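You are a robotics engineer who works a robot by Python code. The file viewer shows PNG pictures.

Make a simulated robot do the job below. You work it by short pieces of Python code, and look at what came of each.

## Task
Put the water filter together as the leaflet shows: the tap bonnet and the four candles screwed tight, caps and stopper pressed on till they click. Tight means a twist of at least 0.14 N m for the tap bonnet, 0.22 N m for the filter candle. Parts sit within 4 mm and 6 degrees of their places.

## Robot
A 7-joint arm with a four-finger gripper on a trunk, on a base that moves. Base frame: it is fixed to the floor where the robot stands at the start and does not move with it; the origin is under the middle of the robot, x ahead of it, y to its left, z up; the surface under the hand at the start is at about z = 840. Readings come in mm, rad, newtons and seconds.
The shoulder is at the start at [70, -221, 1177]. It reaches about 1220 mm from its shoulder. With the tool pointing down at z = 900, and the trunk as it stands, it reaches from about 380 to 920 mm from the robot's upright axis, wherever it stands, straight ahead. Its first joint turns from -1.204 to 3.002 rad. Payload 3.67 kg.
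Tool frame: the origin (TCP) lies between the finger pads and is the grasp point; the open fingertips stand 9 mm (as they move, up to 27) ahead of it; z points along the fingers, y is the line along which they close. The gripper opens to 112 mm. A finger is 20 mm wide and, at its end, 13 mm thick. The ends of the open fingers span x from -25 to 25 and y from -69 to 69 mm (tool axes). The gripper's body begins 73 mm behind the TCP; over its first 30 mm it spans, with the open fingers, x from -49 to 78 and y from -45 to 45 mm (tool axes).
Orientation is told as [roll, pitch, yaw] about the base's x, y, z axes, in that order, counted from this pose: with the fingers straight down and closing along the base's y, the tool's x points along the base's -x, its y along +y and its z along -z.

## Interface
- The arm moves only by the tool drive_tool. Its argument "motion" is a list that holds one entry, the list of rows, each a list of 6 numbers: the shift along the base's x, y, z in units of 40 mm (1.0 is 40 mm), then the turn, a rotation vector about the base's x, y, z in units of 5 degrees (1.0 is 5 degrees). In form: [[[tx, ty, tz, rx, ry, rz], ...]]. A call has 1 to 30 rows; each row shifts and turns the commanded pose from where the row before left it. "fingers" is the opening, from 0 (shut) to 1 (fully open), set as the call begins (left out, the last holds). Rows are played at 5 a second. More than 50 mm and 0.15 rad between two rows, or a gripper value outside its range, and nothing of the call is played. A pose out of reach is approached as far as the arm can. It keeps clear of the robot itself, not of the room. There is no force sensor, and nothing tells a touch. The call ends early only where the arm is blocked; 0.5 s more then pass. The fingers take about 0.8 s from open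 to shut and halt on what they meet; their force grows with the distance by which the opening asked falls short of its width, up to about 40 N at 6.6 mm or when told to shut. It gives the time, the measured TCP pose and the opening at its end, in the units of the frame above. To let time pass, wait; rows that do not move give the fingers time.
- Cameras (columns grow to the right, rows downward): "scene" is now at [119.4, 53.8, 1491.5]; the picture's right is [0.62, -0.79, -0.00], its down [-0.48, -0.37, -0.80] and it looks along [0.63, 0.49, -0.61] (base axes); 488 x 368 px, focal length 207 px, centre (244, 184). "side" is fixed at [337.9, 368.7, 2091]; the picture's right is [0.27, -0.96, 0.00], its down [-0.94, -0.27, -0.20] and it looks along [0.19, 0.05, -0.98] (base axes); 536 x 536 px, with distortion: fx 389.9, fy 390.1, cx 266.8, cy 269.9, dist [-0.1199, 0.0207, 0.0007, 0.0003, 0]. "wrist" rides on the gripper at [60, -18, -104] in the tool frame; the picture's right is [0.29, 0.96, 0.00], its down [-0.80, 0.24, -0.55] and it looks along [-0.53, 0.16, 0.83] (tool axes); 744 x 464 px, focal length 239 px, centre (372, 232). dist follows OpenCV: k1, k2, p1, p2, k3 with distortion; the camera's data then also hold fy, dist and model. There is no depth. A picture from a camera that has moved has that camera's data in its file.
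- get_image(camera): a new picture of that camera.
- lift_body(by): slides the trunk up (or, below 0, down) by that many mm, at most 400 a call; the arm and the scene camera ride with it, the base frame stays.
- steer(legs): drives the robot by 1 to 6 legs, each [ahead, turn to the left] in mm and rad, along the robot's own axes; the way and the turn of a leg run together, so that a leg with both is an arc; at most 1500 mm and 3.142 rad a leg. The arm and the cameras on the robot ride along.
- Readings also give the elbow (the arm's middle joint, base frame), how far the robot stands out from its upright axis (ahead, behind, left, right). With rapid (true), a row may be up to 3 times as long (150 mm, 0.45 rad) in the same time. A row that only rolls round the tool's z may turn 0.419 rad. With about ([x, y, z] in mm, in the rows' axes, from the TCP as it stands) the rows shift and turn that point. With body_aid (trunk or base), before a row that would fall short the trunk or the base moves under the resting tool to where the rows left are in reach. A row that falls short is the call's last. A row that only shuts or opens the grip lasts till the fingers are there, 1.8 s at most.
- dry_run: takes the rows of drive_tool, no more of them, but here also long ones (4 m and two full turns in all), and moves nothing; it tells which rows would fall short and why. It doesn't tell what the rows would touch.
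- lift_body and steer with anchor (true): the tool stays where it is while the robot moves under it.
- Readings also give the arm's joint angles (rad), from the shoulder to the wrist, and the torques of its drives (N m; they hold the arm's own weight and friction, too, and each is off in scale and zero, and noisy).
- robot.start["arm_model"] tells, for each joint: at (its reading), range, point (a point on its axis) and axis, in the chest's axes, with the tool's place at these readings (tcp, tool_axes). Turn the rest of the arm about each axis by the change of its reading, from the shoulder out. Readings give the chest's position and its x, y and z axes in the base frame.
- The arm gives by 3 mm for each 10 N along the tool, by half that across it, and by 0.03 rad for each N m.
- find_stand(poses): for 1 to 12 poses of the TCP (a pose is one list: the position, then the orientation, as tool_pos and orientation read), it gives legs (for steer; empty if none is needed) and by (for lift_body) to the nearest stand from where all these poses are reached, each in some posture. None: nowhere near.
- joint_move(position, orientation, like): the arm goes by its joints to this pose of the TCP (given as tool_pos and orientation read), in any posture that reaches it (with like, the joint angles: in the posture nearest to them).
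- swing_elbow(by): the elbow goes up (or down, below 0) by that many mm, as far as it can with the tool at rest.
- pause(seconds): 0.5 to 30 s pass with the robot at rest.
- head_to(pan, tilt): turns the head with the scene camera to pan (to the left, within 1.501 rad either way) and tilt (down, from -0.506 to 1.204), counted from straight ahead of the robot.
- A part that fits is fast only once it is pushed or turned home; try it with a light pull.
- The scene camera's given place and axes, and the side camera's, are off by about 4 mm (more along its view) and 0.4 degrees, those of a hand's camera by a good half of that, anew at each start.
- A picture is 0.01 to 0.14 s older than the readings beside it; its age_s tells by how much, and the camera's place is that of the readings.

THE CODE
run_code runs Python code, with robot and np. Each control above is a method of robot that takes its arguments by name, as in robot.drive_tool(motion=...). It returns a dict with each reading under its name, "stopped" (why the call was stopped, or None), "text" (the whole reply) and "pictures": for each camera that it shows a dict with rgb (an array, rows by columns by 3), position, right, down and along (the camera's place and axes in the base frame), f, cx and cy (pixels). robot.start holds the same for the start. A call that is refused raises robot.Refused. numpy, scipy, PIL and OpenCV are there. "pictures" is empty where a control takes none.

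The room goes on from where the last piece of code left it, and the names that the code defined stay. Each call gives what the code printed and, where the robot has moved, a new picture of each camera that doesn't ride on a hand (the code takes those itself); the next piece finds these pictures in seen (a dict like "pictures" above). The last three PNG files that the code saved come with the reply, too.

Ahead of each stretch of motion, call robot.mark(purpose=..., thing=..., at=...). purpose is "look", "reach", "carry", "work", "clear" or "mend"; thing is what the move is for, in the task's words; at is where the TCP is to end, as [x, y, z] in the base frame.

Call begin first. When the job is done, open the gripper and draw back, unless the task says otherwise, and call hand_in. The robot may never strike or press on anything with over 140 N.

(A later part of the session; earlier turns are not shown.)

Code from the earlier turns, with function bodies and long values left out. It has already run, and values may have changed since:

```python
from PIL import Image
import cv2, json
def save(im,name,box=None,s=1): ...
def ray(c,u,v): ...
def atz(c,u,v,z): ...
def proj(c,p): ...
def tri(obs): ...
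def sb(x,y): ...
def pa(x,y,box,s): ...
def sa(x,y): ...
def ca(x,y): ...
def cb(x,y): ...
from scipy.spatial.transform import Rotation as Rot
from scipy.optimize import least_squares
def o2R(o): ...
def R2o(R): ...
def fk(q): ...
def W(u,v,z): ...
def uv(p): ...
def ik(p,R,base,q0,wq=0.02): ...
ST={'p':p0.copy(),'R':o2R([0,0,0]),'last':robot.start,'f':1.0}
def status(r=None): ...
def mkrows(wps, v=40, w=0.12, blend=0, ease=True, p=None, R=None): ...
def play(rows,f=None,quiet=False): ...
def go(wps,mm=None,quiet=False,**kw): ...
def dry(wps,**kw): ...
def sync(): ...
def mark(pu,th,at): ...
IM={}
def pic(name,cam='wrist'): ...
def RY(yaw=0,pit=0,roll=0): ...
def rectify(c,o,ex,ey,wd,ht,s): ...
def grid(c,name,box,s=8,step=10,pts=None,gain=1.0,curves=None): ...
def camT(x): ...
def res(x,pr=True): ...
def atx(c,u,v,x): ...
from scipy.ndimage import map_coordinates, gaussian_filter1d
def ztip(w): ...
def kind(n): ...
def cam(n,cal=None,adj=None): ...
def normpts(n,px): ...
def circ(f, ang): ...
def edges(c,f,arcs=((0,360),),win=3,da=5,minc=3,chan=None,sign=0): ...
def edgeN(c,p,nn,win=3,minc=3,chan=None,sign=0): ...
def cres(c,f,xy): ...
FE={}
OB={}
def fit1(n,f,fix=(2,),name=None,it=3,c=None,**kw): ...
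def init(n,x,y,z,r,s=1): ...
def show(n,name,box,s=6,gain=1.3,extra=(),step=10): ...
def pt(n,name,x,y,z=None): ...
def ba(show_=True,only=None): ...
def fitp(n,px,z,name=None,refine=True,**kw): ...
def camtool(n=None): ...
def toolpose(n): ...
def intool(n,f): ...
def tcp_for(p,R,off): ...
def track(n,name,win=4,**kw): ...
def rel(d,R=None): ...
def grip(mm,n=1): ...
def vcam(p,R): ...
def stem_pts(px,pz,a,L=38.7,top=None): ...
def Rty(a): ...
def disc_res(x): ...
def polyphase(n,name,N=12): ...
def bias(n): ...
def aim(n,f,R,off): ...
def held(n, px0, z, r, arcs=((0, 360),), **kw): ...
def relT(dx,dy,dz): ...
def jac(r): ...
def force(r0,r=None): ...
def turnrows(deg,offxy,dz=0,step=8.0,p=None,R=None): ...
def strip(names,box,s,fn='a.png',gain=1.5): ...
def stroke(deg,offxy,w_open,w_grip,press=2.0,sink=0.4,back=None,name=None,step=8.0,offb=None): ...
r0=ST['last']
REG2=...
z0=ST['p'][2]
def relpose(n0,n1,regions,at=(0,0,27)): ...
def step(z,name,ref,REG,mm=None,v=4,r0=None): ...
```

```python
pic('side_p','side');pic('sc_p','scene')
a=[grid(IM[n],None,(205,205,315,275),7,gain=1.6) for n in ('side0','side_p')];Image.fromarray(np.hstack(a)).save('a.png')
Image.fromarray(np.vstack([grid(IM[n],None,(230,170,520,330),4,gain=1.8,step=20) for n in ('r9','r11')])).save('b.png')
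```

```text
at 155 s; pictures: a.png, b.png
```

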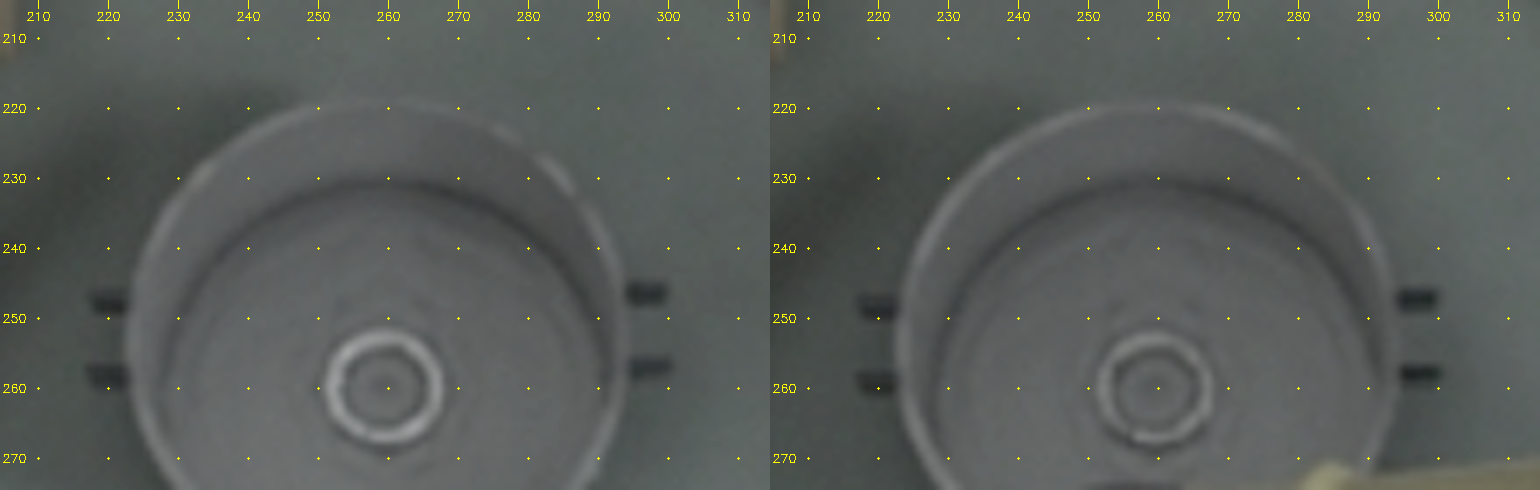

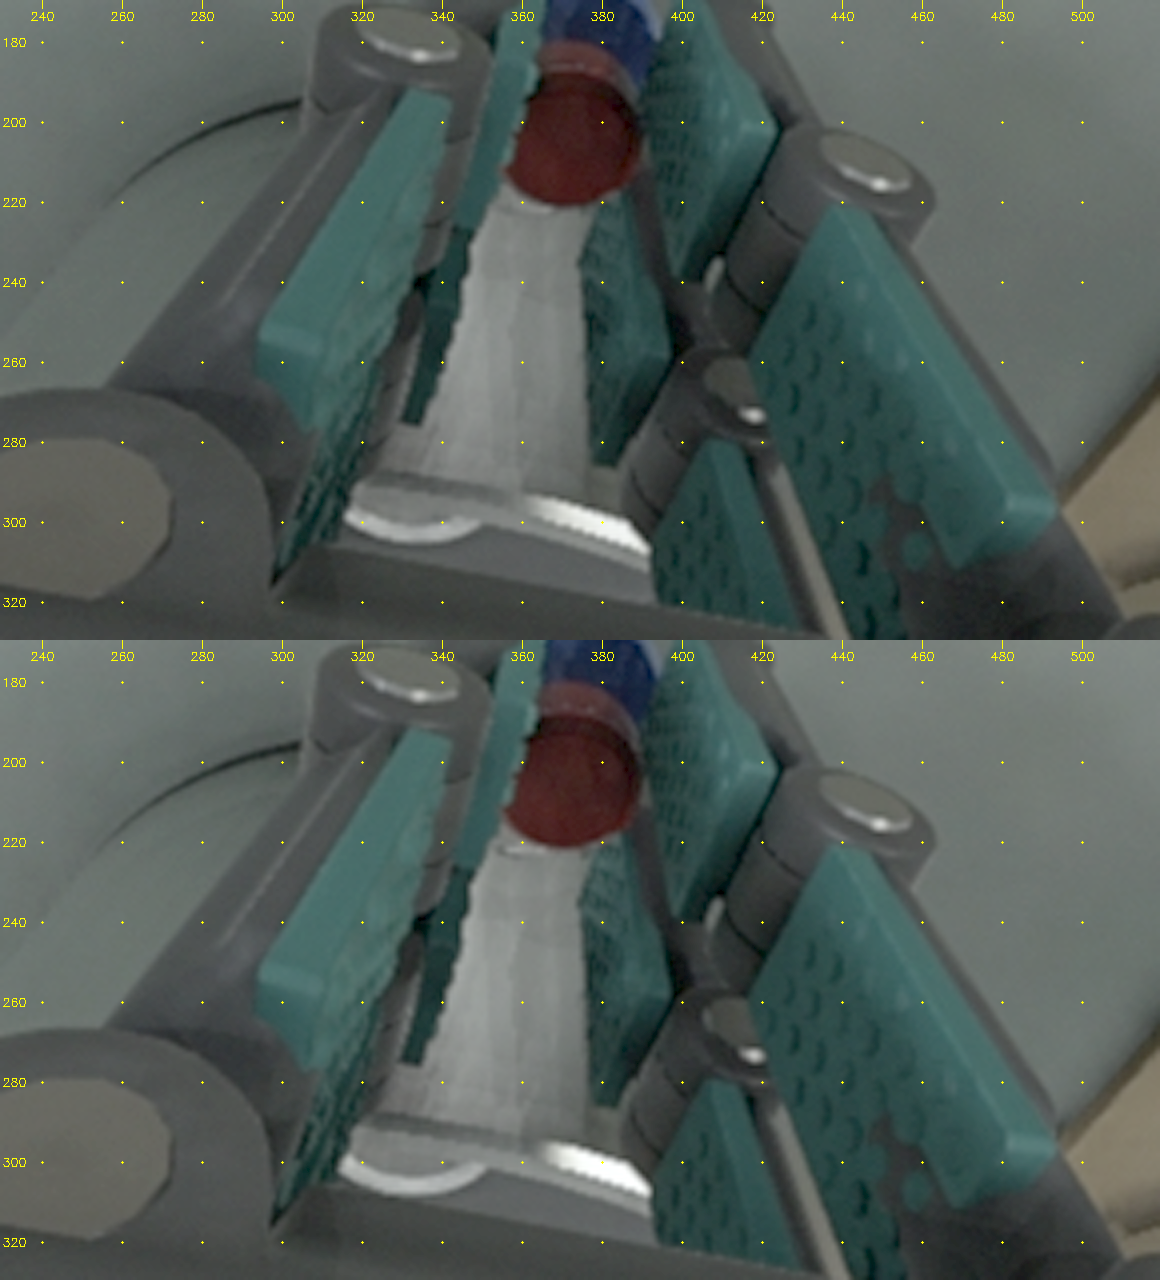

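```python
mark('work','red cap',relT(0,0,951-ST['p'][2]))
step(949.5,'r12','r3',REG2,r0=r0,v=4);step(951.2,'r13','r3',REG2,r0=r0)
strip(['r9','r12','r13'],(345,140,400,230),10,gain=1.6)
```

```text
r12 cmd 949.5 dev [0.29 0.02 0.08] actual 949.6 read 951.1 F [ 1.6 -0.7  0.8] open 18.7 [-0.0005 -0.0017 -0.0009]
r13 cmd 951.2 dev [ 0.45 -0.23  0.59] actual 951.8 read 953.3 F [-0.3 -0.4  3. ] open 18.7 [ 0.0003 -0.     -0.0016]
at 157 s; pictures: scene, side, a.png
```

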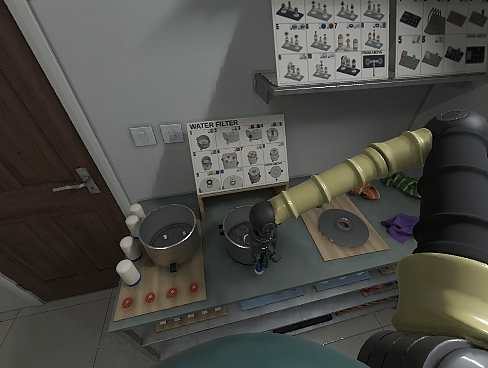

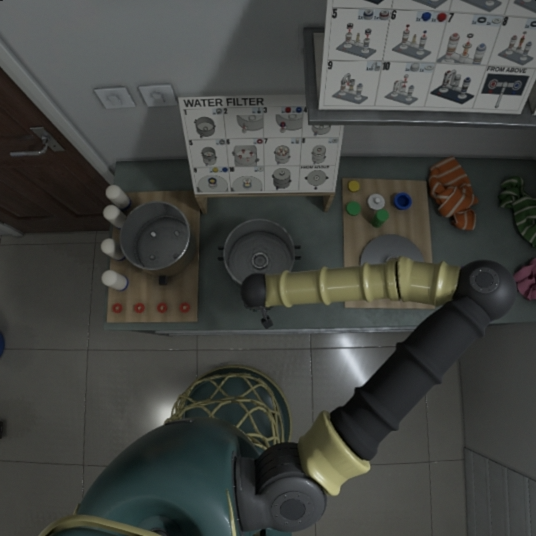

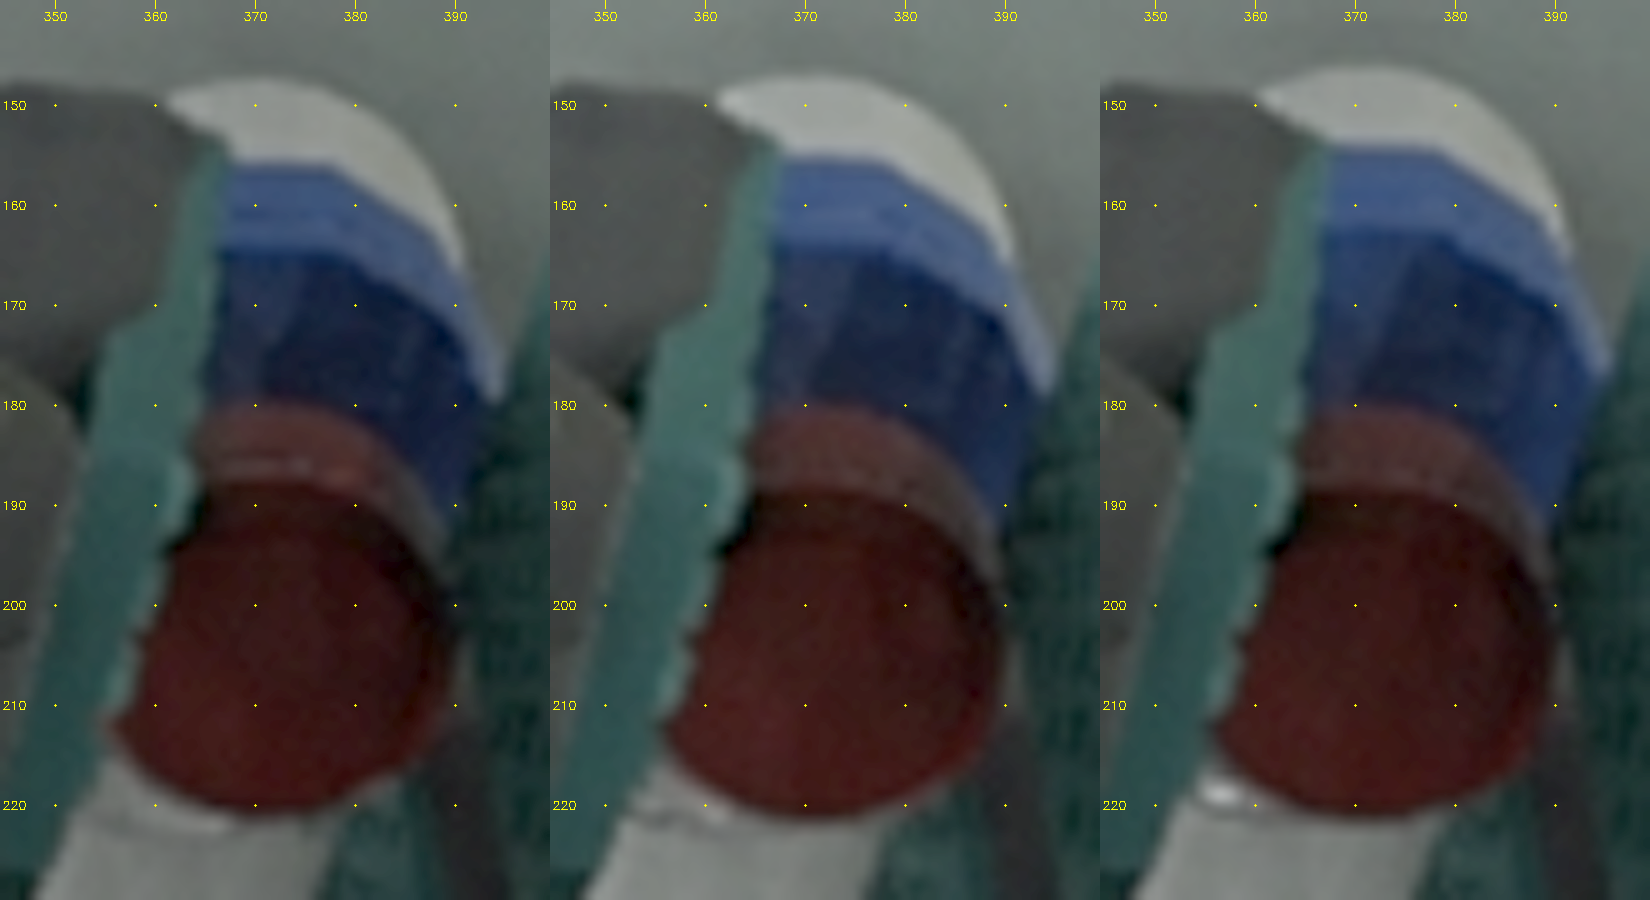

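```python
for k,z in enumerate([956.5,958.5,960,961.5,963,964.5]):
    d=step(z,f'r{14+k}','r3',REG2,r0=r0,v=4)
    if d[2]<-0.5: break
strip(['r7',f'r{14+k}'],(345,140,400,230),10,gain=1.6)
```

```text
r14 cmd 956.5 dev [ 0.55 -0.31 -1.27] actual 955.2 read 955.8 F [-0.4 -1.9 -2.8] open 18.7 [ 0.0007 -0.0026 -0.0006]
at 158 s; pictures: scene, side, a.png
```

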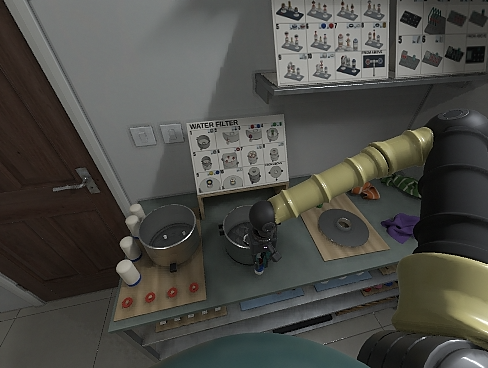

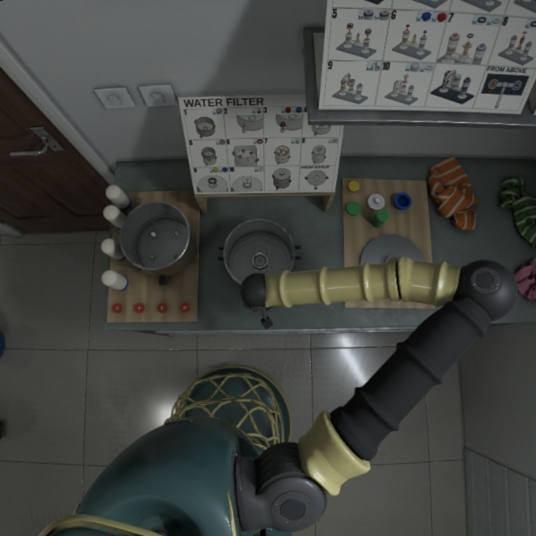

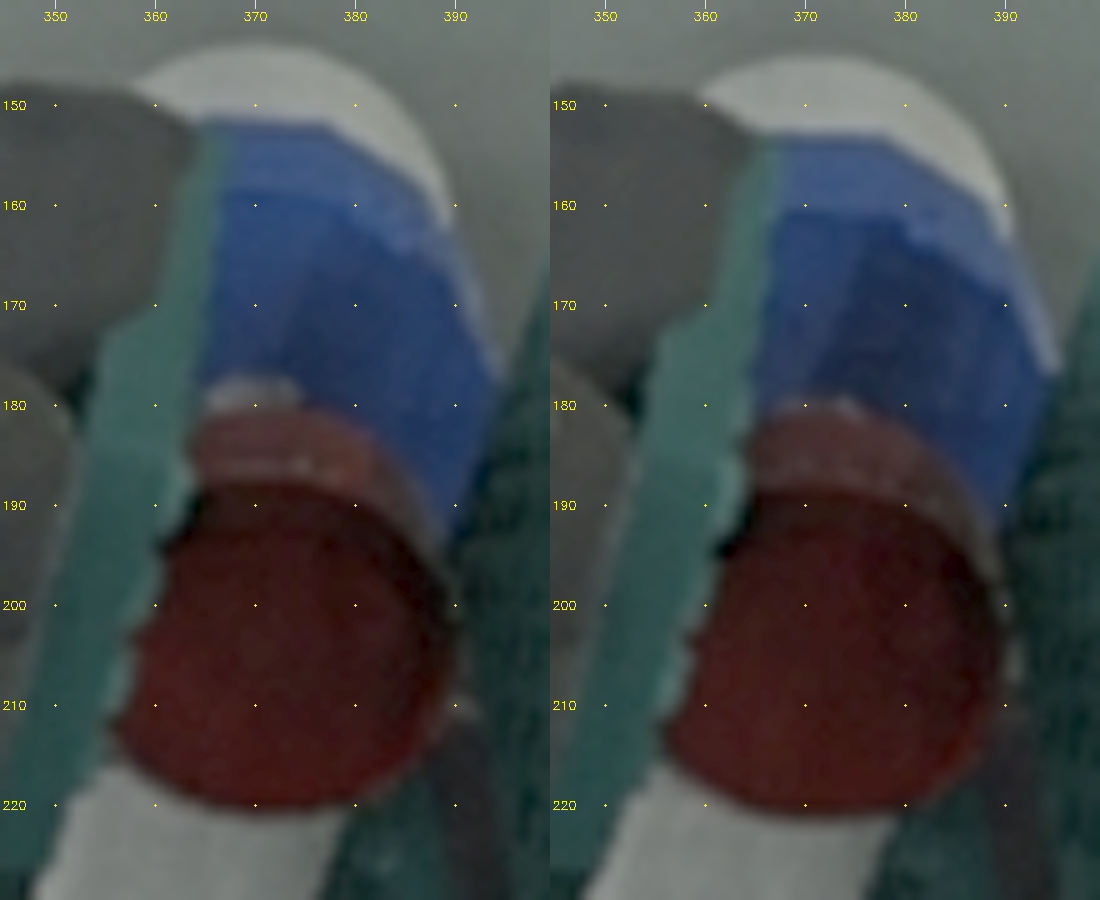

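```python
step(945.5,'r20','r3',REG2,r0=r0,v=4)
mark('clear','red cap',ST['p']+W(0,0,70))
play([[0,0,3/40,0,0,0],[0]*6],54/112,quiet=True)
go([rel((0,0,62))],v=25)
pic('r21')
Rc_=RY(np.radians(10))
tg=tcp_for(W(843.6-1.2,-120-1,921.9+20-1),Rc_,(-0.6,-0.7,26))
mark('reach','green cartridge',tg-W(0,0,45))
wps=[(W(620,180,1030),None),(tg+W(0,0,50),Rc_),(tg,None)]
dry(wps,blend=45)
go(wps,blend=45)
c=pic('g0');grid(c,'a.png',(300,120,450,240),8,gain=1.3);grid(IM['r21'],'b.png',(335,110,415,200),10)
```

```text
r20 cmd 945.5 dev [0.37 0.01 2.28] actual 947.8 read 949.4 F [ 1.4 -1.8  7.5] open 18.7 [-0.0018 -0.002  -0.0014]
t 160.5 uvz [ 569.4  275.8 1012.2] cmd [ 567.1  274.9 1010.5] o [ 0.004 -0.007  0.291] dR [ 0.006 -0.006 -0.006] open 53.5 stopped None
  q [2.016, 0.998, 0.86, 2.454, -1.679, -1.178, 1.522] tq [28.82, -11.17, 12.23, -0.42, 0.0, 0.03, -0.19] chest z 1309.4
16 every row is in reach
t 164.3 uvz [ 845.1 -120.5  967.7] cmd [ 841.7 -120.4  966.9] o [-0.001 -0.004  0.469] dR [ 0.001 -0.004 -0.002] open 53.5 stopped None
  q [2.005, 1.255, 0.777, 1.566, -1.429, -1.192, 0.182] tq [32.28, -19.72, 16.78, -2.59, 0.27, 0.24, -0.24] chest z 1307.3
at 164 s; pictures: scene, side, a.png, b.png
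```

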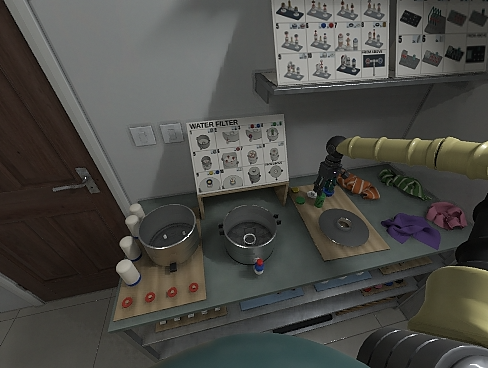

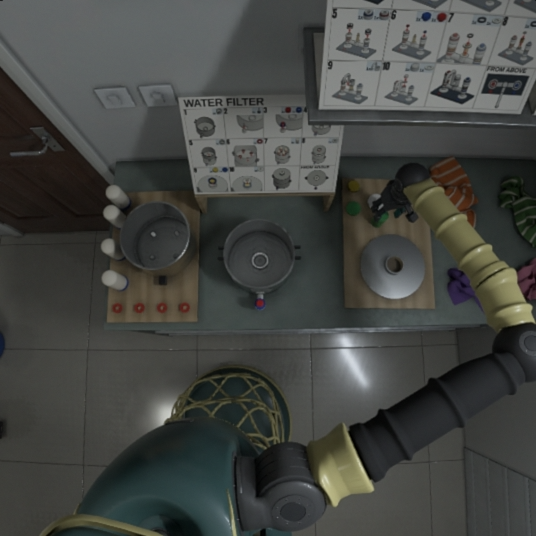

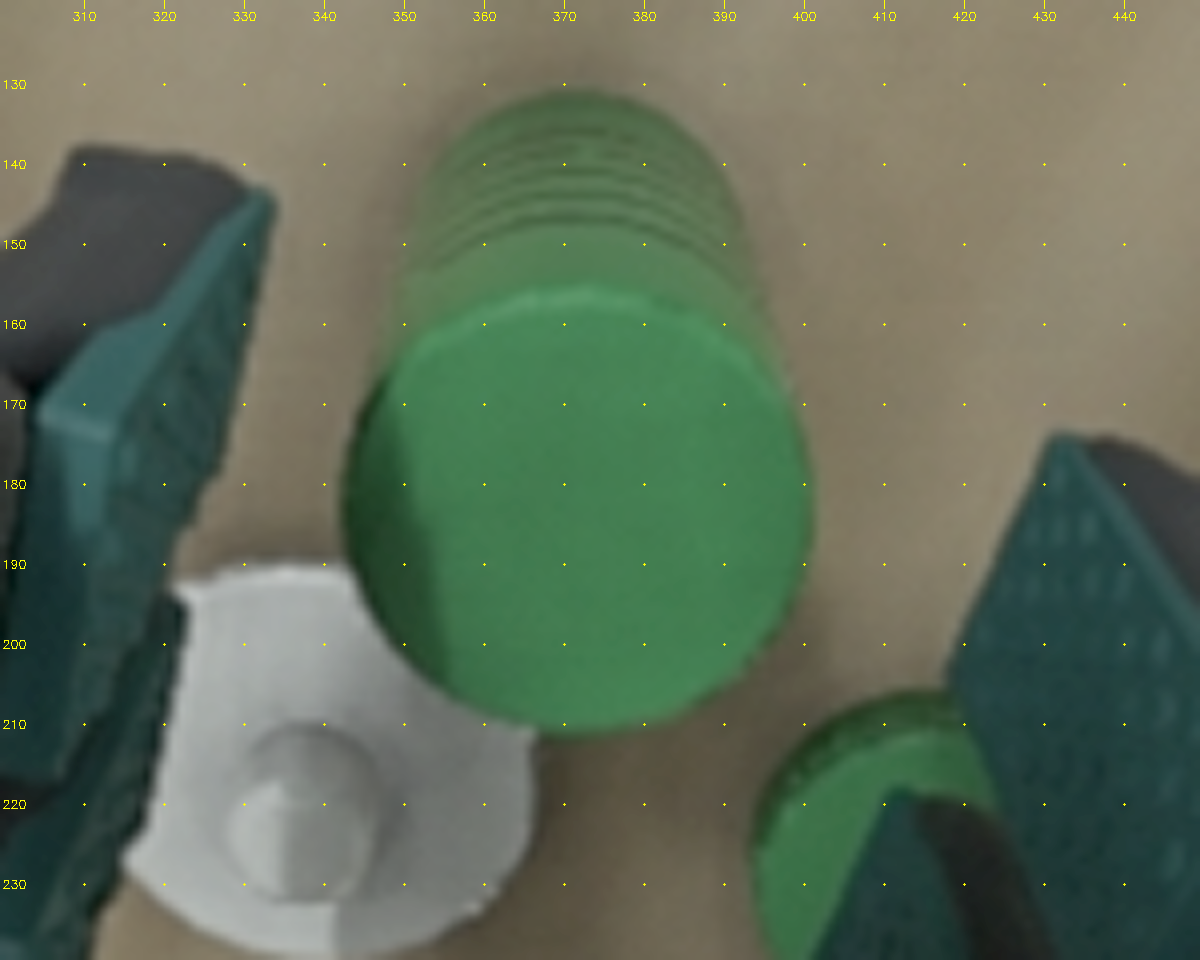

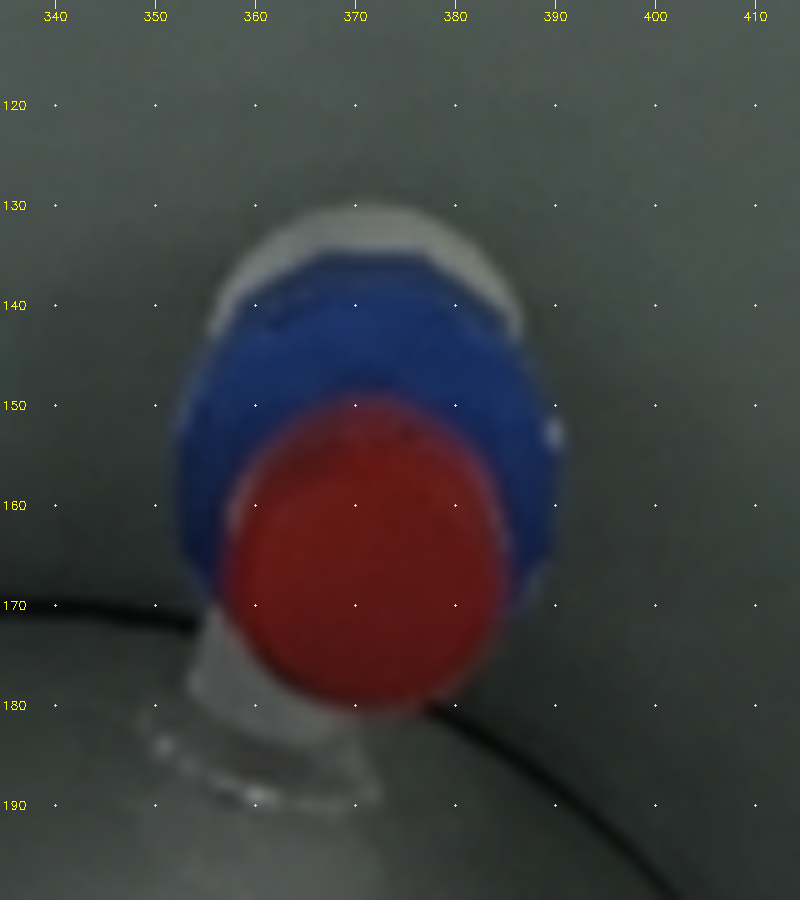

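```python
track('g0','cart_top',win=3,chan=(-1,1,0),minc=1)
fit1('g0',[*FE['cart_top'][:2],848,20],name='cart_bot',arcs=((140,250),),win=3,chan=(-1,1,0),minc=1,fix=(2,3))
del OB['t1','cart_bot']
ba(only=['cart'])
print(intool('g0',FE['cart_top']).round(2),intool('g0',FE['cart_bot']).round(2))
tg=aim('g0',FE['cart_top'],Rc_,(-0.6,-0.7,1))
go([(tg+W(0,0,28),Rc_),(tg,None)],v=16,mm=48,blend=6)
grip(33)
c=pic('g1');grid(c,'a.png',(300,130,450,280),7,gain=1.3)
```

```text
g0 cart_top [ 843.64 -120.29  921.6    19.57] n 72 / 72 rms 0.33
g0 cart_bot [ 844.52 -120.22  848.     20.  ] n 22 / 22 rms 0.16
wrist cal [0.3664 1.8459 0.2308 0.0028 0.0006 0.0012] sd [0.4957 0.742  0.8196 0.0015 0.0013 0.0013]
cart_bot   [ 843.7 -120.1  850.4   19.6] sd [0.6 0.6 2.1 0.4] 1
cart_top   [ 843.7 -120.   921.9   19.6] sd [0.6 0.5 1.1 0.1] 4
  big ('t1', 'cup_in') 4.9
  big ('p5', 'tap_top') 4.5
[ 0.68 -0.3  44.93] [  0.89  -0.38 116.45]
t 166.3 uvz [ 842.6 -119.8  924.3] cmd [ 840.5 -120.2  923. ] o [-0.001 -0.004  0.469] dR [ 0.001 -0.004 -0.002] open 47.5 stopped None
  q [1.948, 1.229, 0.747, 1.546, -1.421, -1.108, 0.182] tq [33.08, -16.45, 16.25, -2.72, 0.0, 0.12, -0.11] chest z 1307.4
t 167.2 uvz [ 842.4 -119.9  924.5] cmd [ 840.5 -120.2  923. ] o [ 0.006 -0.004  0.47 ] dR [ 0.007 -0.001 -0.001] open 38.9 stopped None
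  q [1.948, 1.229, 0.749, 1.545, -1.415, -1.108, 0.176] tq [32.4, -15.18, 15.98, -3.47, -0.13, 0.26, -0.1] chest z 1307.4
at 167 s; pictures: scene, side, a.png
```

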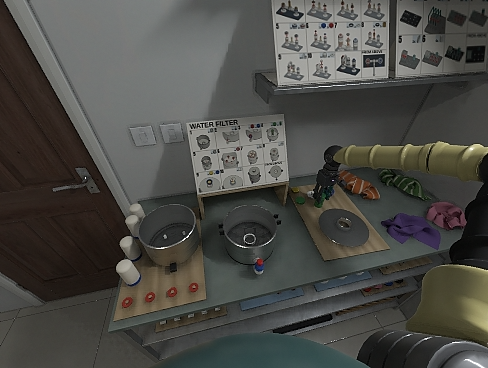

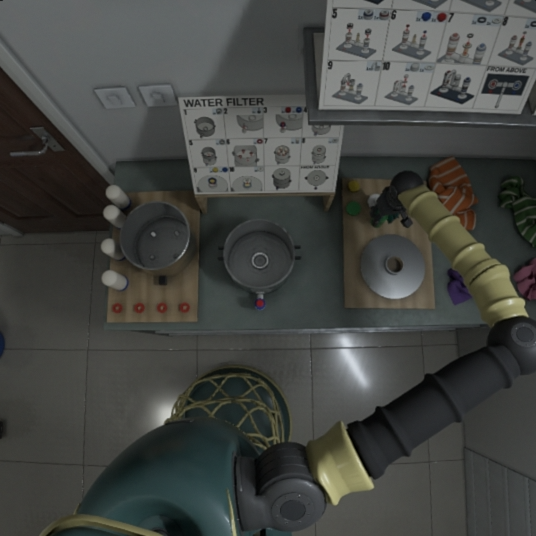

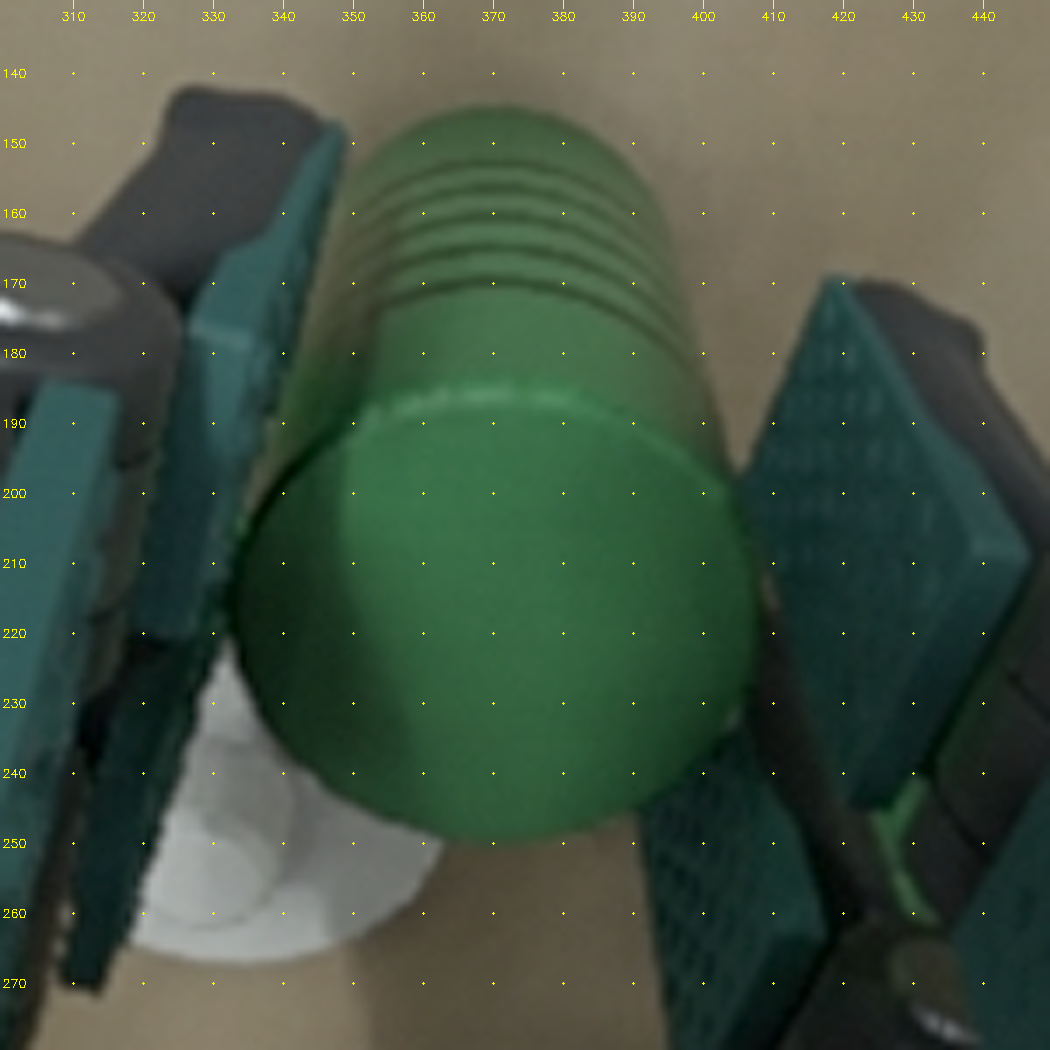

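```python
tg=tcp_for(W(716.3-1.8,275.4-0.8,865.5+30-1.3),Rc_,(-0.6,-0.7,75))
mark('carry','green cartridge',tg-W(0,0,45))
wps=[rel((-5,10,110)),(W(800,40,1075),None),(tg+W(0,0,105),None),(tg,None)]
dry(wps,blend=45)
go(wps,blend=45)
c=pic('g2');grid(c,'a.png',(320,100,425,200),11,gain=1.3);save(c,'b.png',None,1.5)
```

```text
18 every row is in reach
t 171.3 uvz [715.9 276.5 969.9] cmd [713.8 275.2 969.2] o [ 0.004 -0.004  0.468] dR [ 0.005 -0.002 -0.003] open 38.9 stopped None
  q [1.943, 0.88, 0.855, 2.108, -1.581, -1.087, 1.098] tq [40.23, -8.43, 16.14, -0.36, 0.04, 0.22, -0.07] chest z 1309.0
at 171 s; pictures: scene, side, a.png, b.png
```

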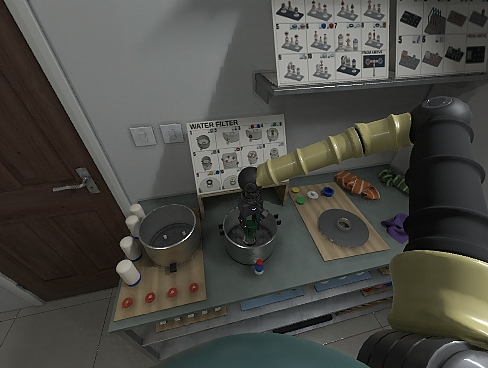

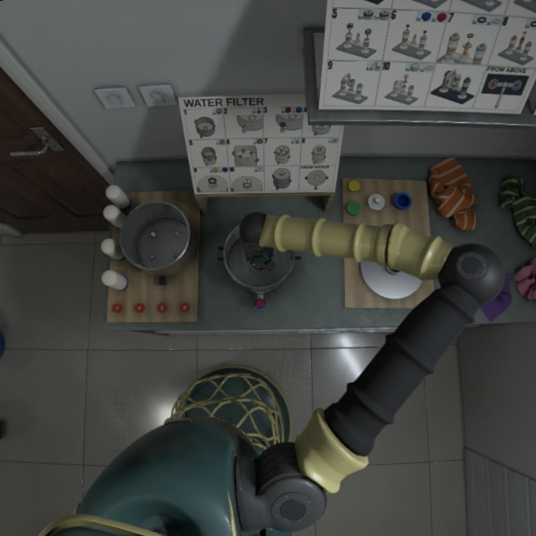

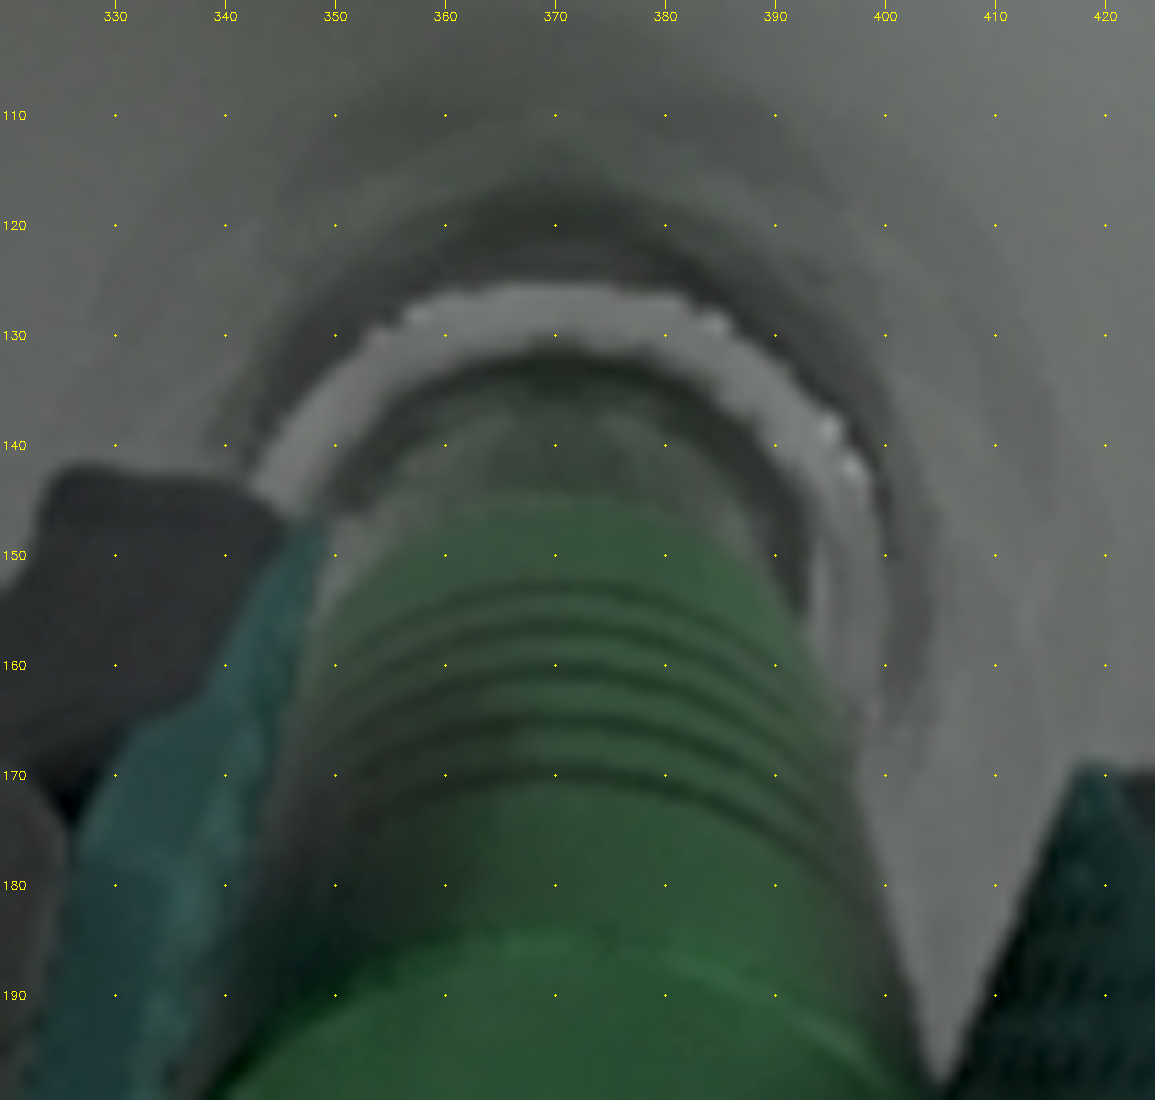

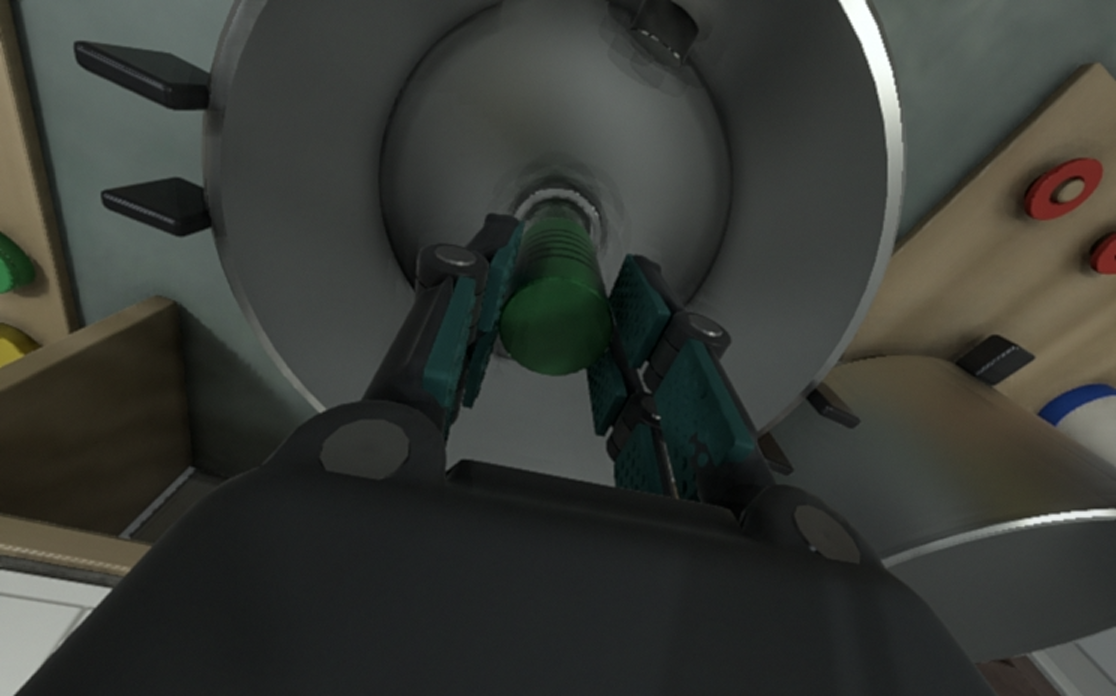

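```python
fo=fit1('g2',FE['ring_out'],arcs=((110,270),),win=3,fix=(2,3),chan=(1,1,1),sign=-1);fi=fit1('g2',FE['ring_in'],arcs=((110,260),),win=3,fix=(2,3),chan=(1,1,1),sign=1)
lo=fit1('g2',FE['low_out'],arcs=((60,160),(220,275),(305,335)),win=5,da=2)
print(intool('g2',fo).round(2),intool('g2',fi).round(2),intool('g2',lo).round(2))
print(held('g2',(370.5,168),74.5,19.8,arcs=((-60,70),),chan=(-1,1,0),win=3,da=5,fix=(2,3),minc=1))
print(held('g1',(370.5,168),74.5,19.8,arcs=((-60,70),),chan=(-1,1,0),win=3,da=5,fix=(2,3),minc=1))
print(held('g1',(370.5,218),2,19.8,arcs=((120,250),),chan=(-1,1,0),win=3,da=5,fix=(2,3),minc=1))
show('g2','a.png',(100,0,640,330),2.8,extra=[lo,fo,fi],step=20)
```

```text
g2 None [715.55 274.78 867.01  26.15] n 31 / 32 rms 0.38
g2 None [714.82 274.32 866.82  21.03] n 21 / 30 rms 0.37
g2 None [716.06 274.66 963.86 107.96] n 41 / 64 rms 0.35
[  1.03  -1.83 102.28] [  1.83  -2.16 102.47] [ 0.23 -1.72  5.44]
g2 None [ -0.94   0.85 -74.5   19.8 ] n 25 / 26 rms 0.21
[-0.93811142 -0.85175812 74.5        19.8       ]
g1 None [ -1.06   0.96 -74.5   19.8 ] n 26 / 26 rms 0.15
[-1.06067157 -0.95603282 74.5        19.8       ]
g1 None [-0.62  0.23 -2.   19.8 ] n 25 / 26 rms 0.26
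[-0.61603834 -0.22900034  2.         19.8       ]
at 171 s; pictures: a.png
```

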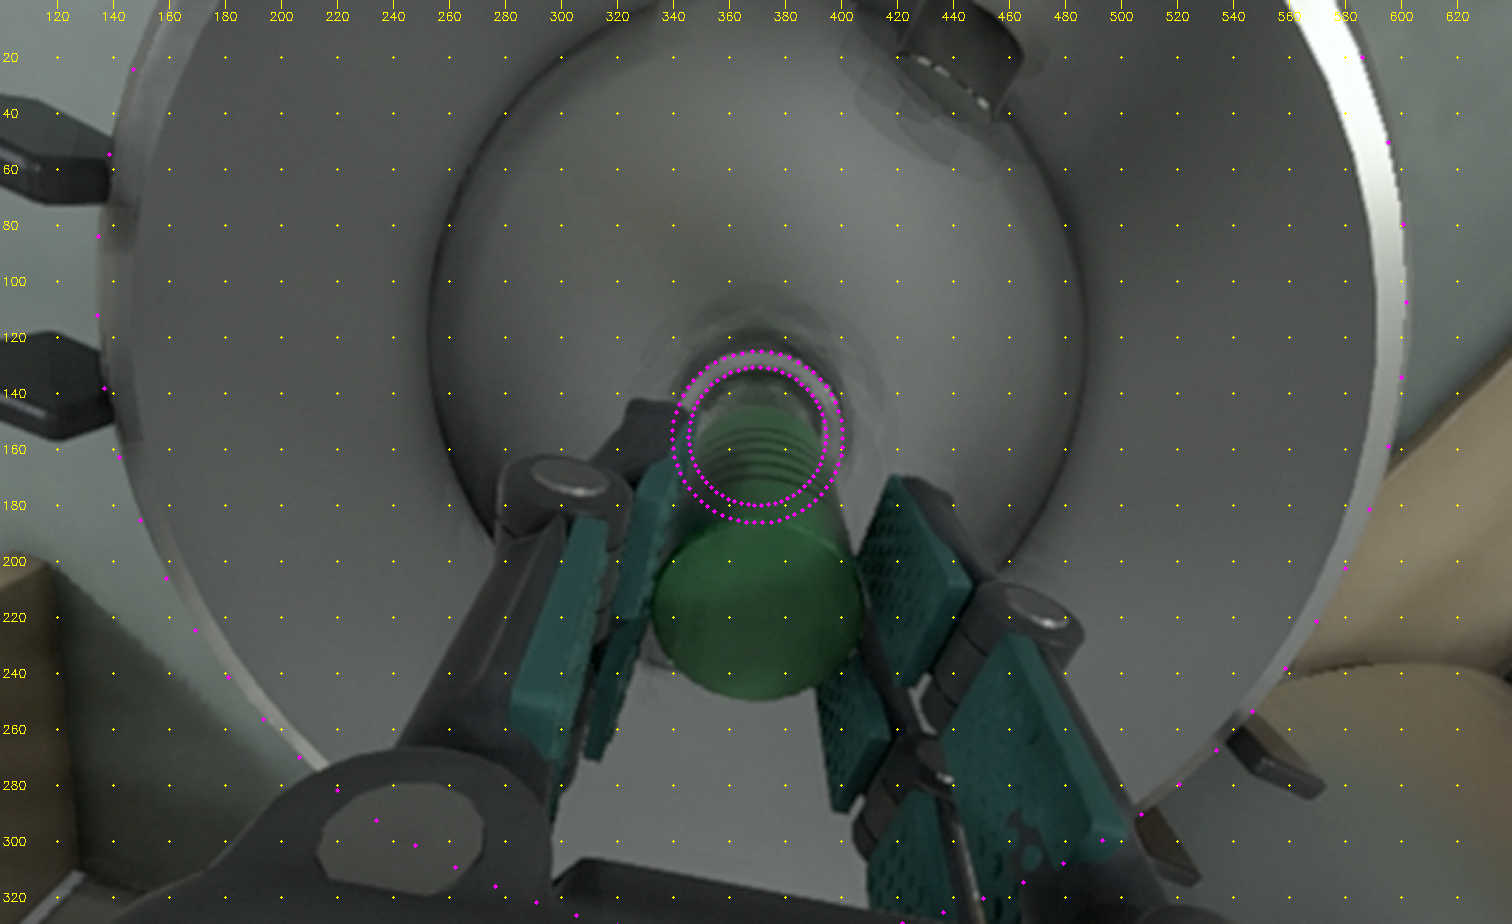

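```python
for z in (846,850,854): fit1('g2',[715.5,274.7,z,104],arcs=((60,150),(230,290)),win=4,da=3)
REG3=[([(690,45),(740,45),(740,190),(660,200),(610,225),(600,170)],851),([(0,0),(15,0),(60,220),(0,245)],851)]
r0=ST['last'];a=relT(2.1,-1.0,0)
go([(a+W(0,0,-14),None),(a+W(0,0,-42),None)],v=9);print(force(r0))
c=pic('g3');strip(['g2','g3'],(325,110,420,200),8,gain=1.5)
```

```text
g2 None [716.29 275.43 846.   106.95] n 42 / 47 rms 0.17
g2 None [715.3  274.94 850.   105.07] n 42 / 47 rms 0.17
g2 None [714.31 274.46 854.   103.19] n 42 / 47 rms 0.17
t 173.0 uvz [715.4 275.1 929.4] cmd [711.9 273.8 927.2] o [ 0.002 -0.003  0.469] dR [ 0.003 -0.002 -0.002] open 38.9 stopped None
  q [1.887, 0.86, 0.831, 2.089, -1.637, -1.038, 1.119] tq [39.35, -6.58, 16.38, -0.8, -0.03, 0.17, -0.11] chest z 1306.5
[-0.4  0.8 -0.2]
at 173 s; pictures: scene, side, a.png
```

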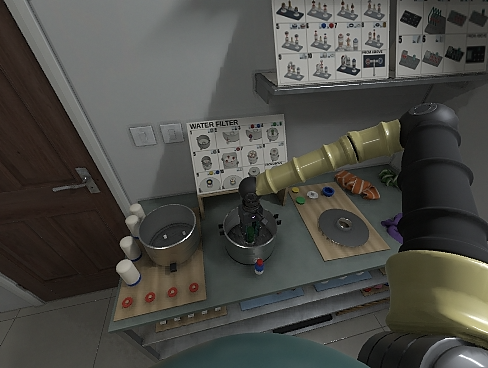

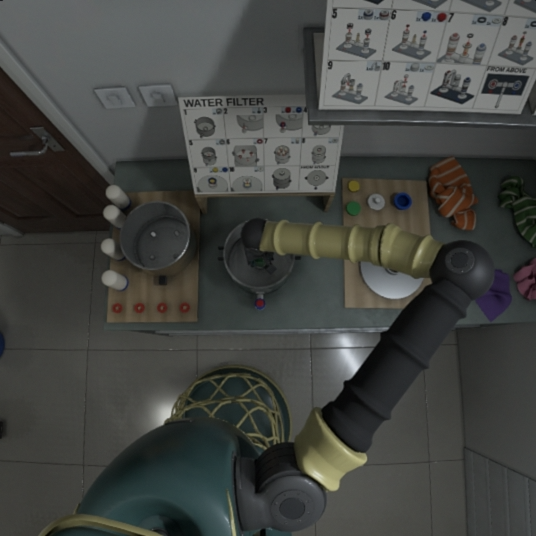

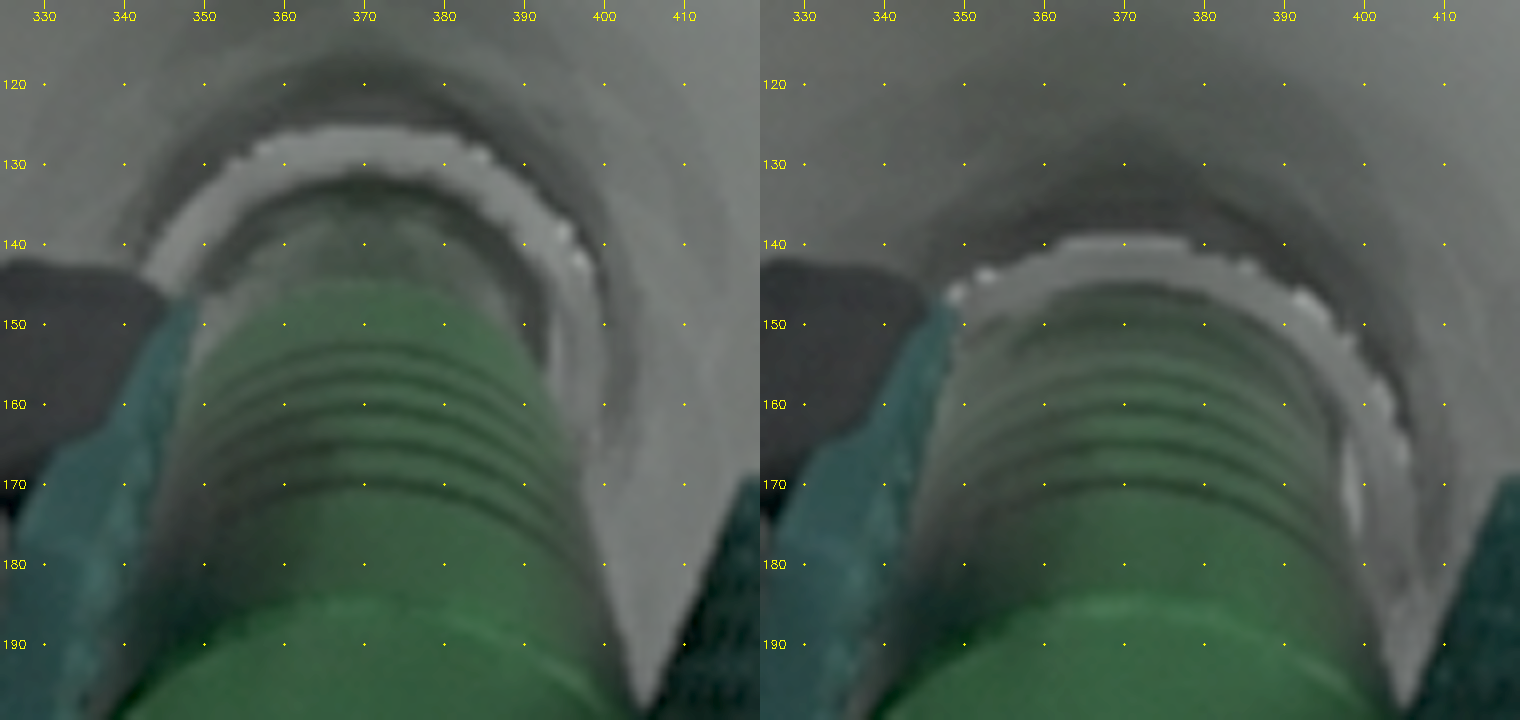

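```python
go([(relT(0,0,-7),None)],v=3.5,ease=False);print(force(r0));pic('g4');print(relpose('g3','g4',REG3))
```

```text
t 173.8 uvz [715.2 275.  929.1] cmd [711.9 273.8 920.2] o [ 0.002 -0.009  0.468] dR [ 0.006 -0.007 -0.003] open 38.9 stopped None
  q [1.888, 0.86, 0.827, 2.089, -1.644, -1.033, 1.124] tq [29.77, -8.88, 9.6, 0.12, 0.69, 0.6, -0.18] chest z 1306.9
[ 1.5 -2.1 17.5]
(array([-1.38,  0.57,  6.05]), array([ 0.0003, -0.0055, -0.0035]))
at 174 s; pictures: scene, side
```

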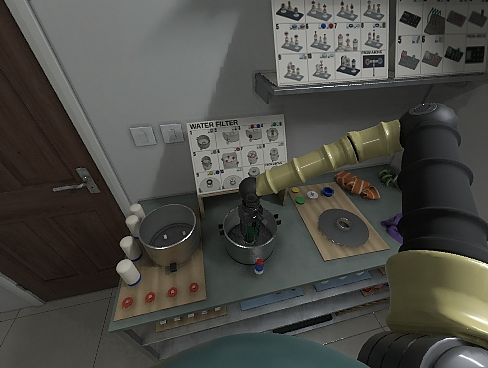

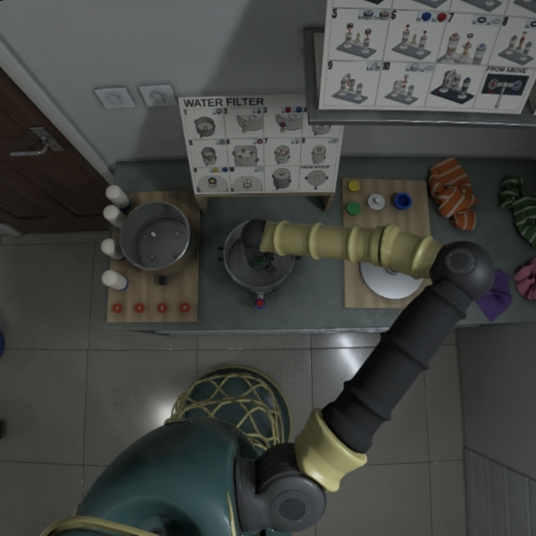

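```python
mark('clear','green cartridge',ST['p']+W(0,0,100))
play([[0,0,5/40,0,0,0],[0]*6],58/112,quiet=True)
go([rel((0,0,95))],v=30)
pic('g5')
tg=tcp_for(W(891-2.5,-44-1,860+20-1),Rc_,(-0.6,-0.7,25))
mark('reach','green cap',tg-W(0,0,30))
wps=[(W(770,90,1035),None),(W(850,-40,990),None),(tg+W(0,0,30),Rc_),(tg,None)]
dry(wps,blend=45)
go(wps,blend=45)
c=pic('g6');grid(c,'a.png',(300,120,450,240),8,gain=1.3);grid(IM['g5'],'b.png',(325,100,425,200),8)
```

```text
t 176.3 uvz [ 714.5  274.7 1021.8] cmd [ 711.9  273.8 1020.2] o [-0.001 -0.003  0.47 ] dR [ 0.    -0.003 -0.001] open 58.1 stopped None
  q [2.021, 0.902, 0.88, 2.133, -1.504, -1.152, 1.07] tq [37.09, -11.84, 14.7, -2.72, -0.01, 0.21, -0.04] chest z 1307.9
14 every row is in reach
t 179.6 uvz [890.7 -43.3 905.2] cmd [887.8 -44.4 904. ] o [-0.001 -0.001  0.47 ] dR [-0.    -0.001 -0.001] open 58.1 stopped None
  q [1.833, 1.075, 0.812, 1.485, -1.382, -1.061, 0.264] tq [38.87, -9.4, 15.61, -4.63, -0.08, 0.11, -0.17] chest z 1310.2
at 180 s; pictures: scene, side, a.png, b.png
```

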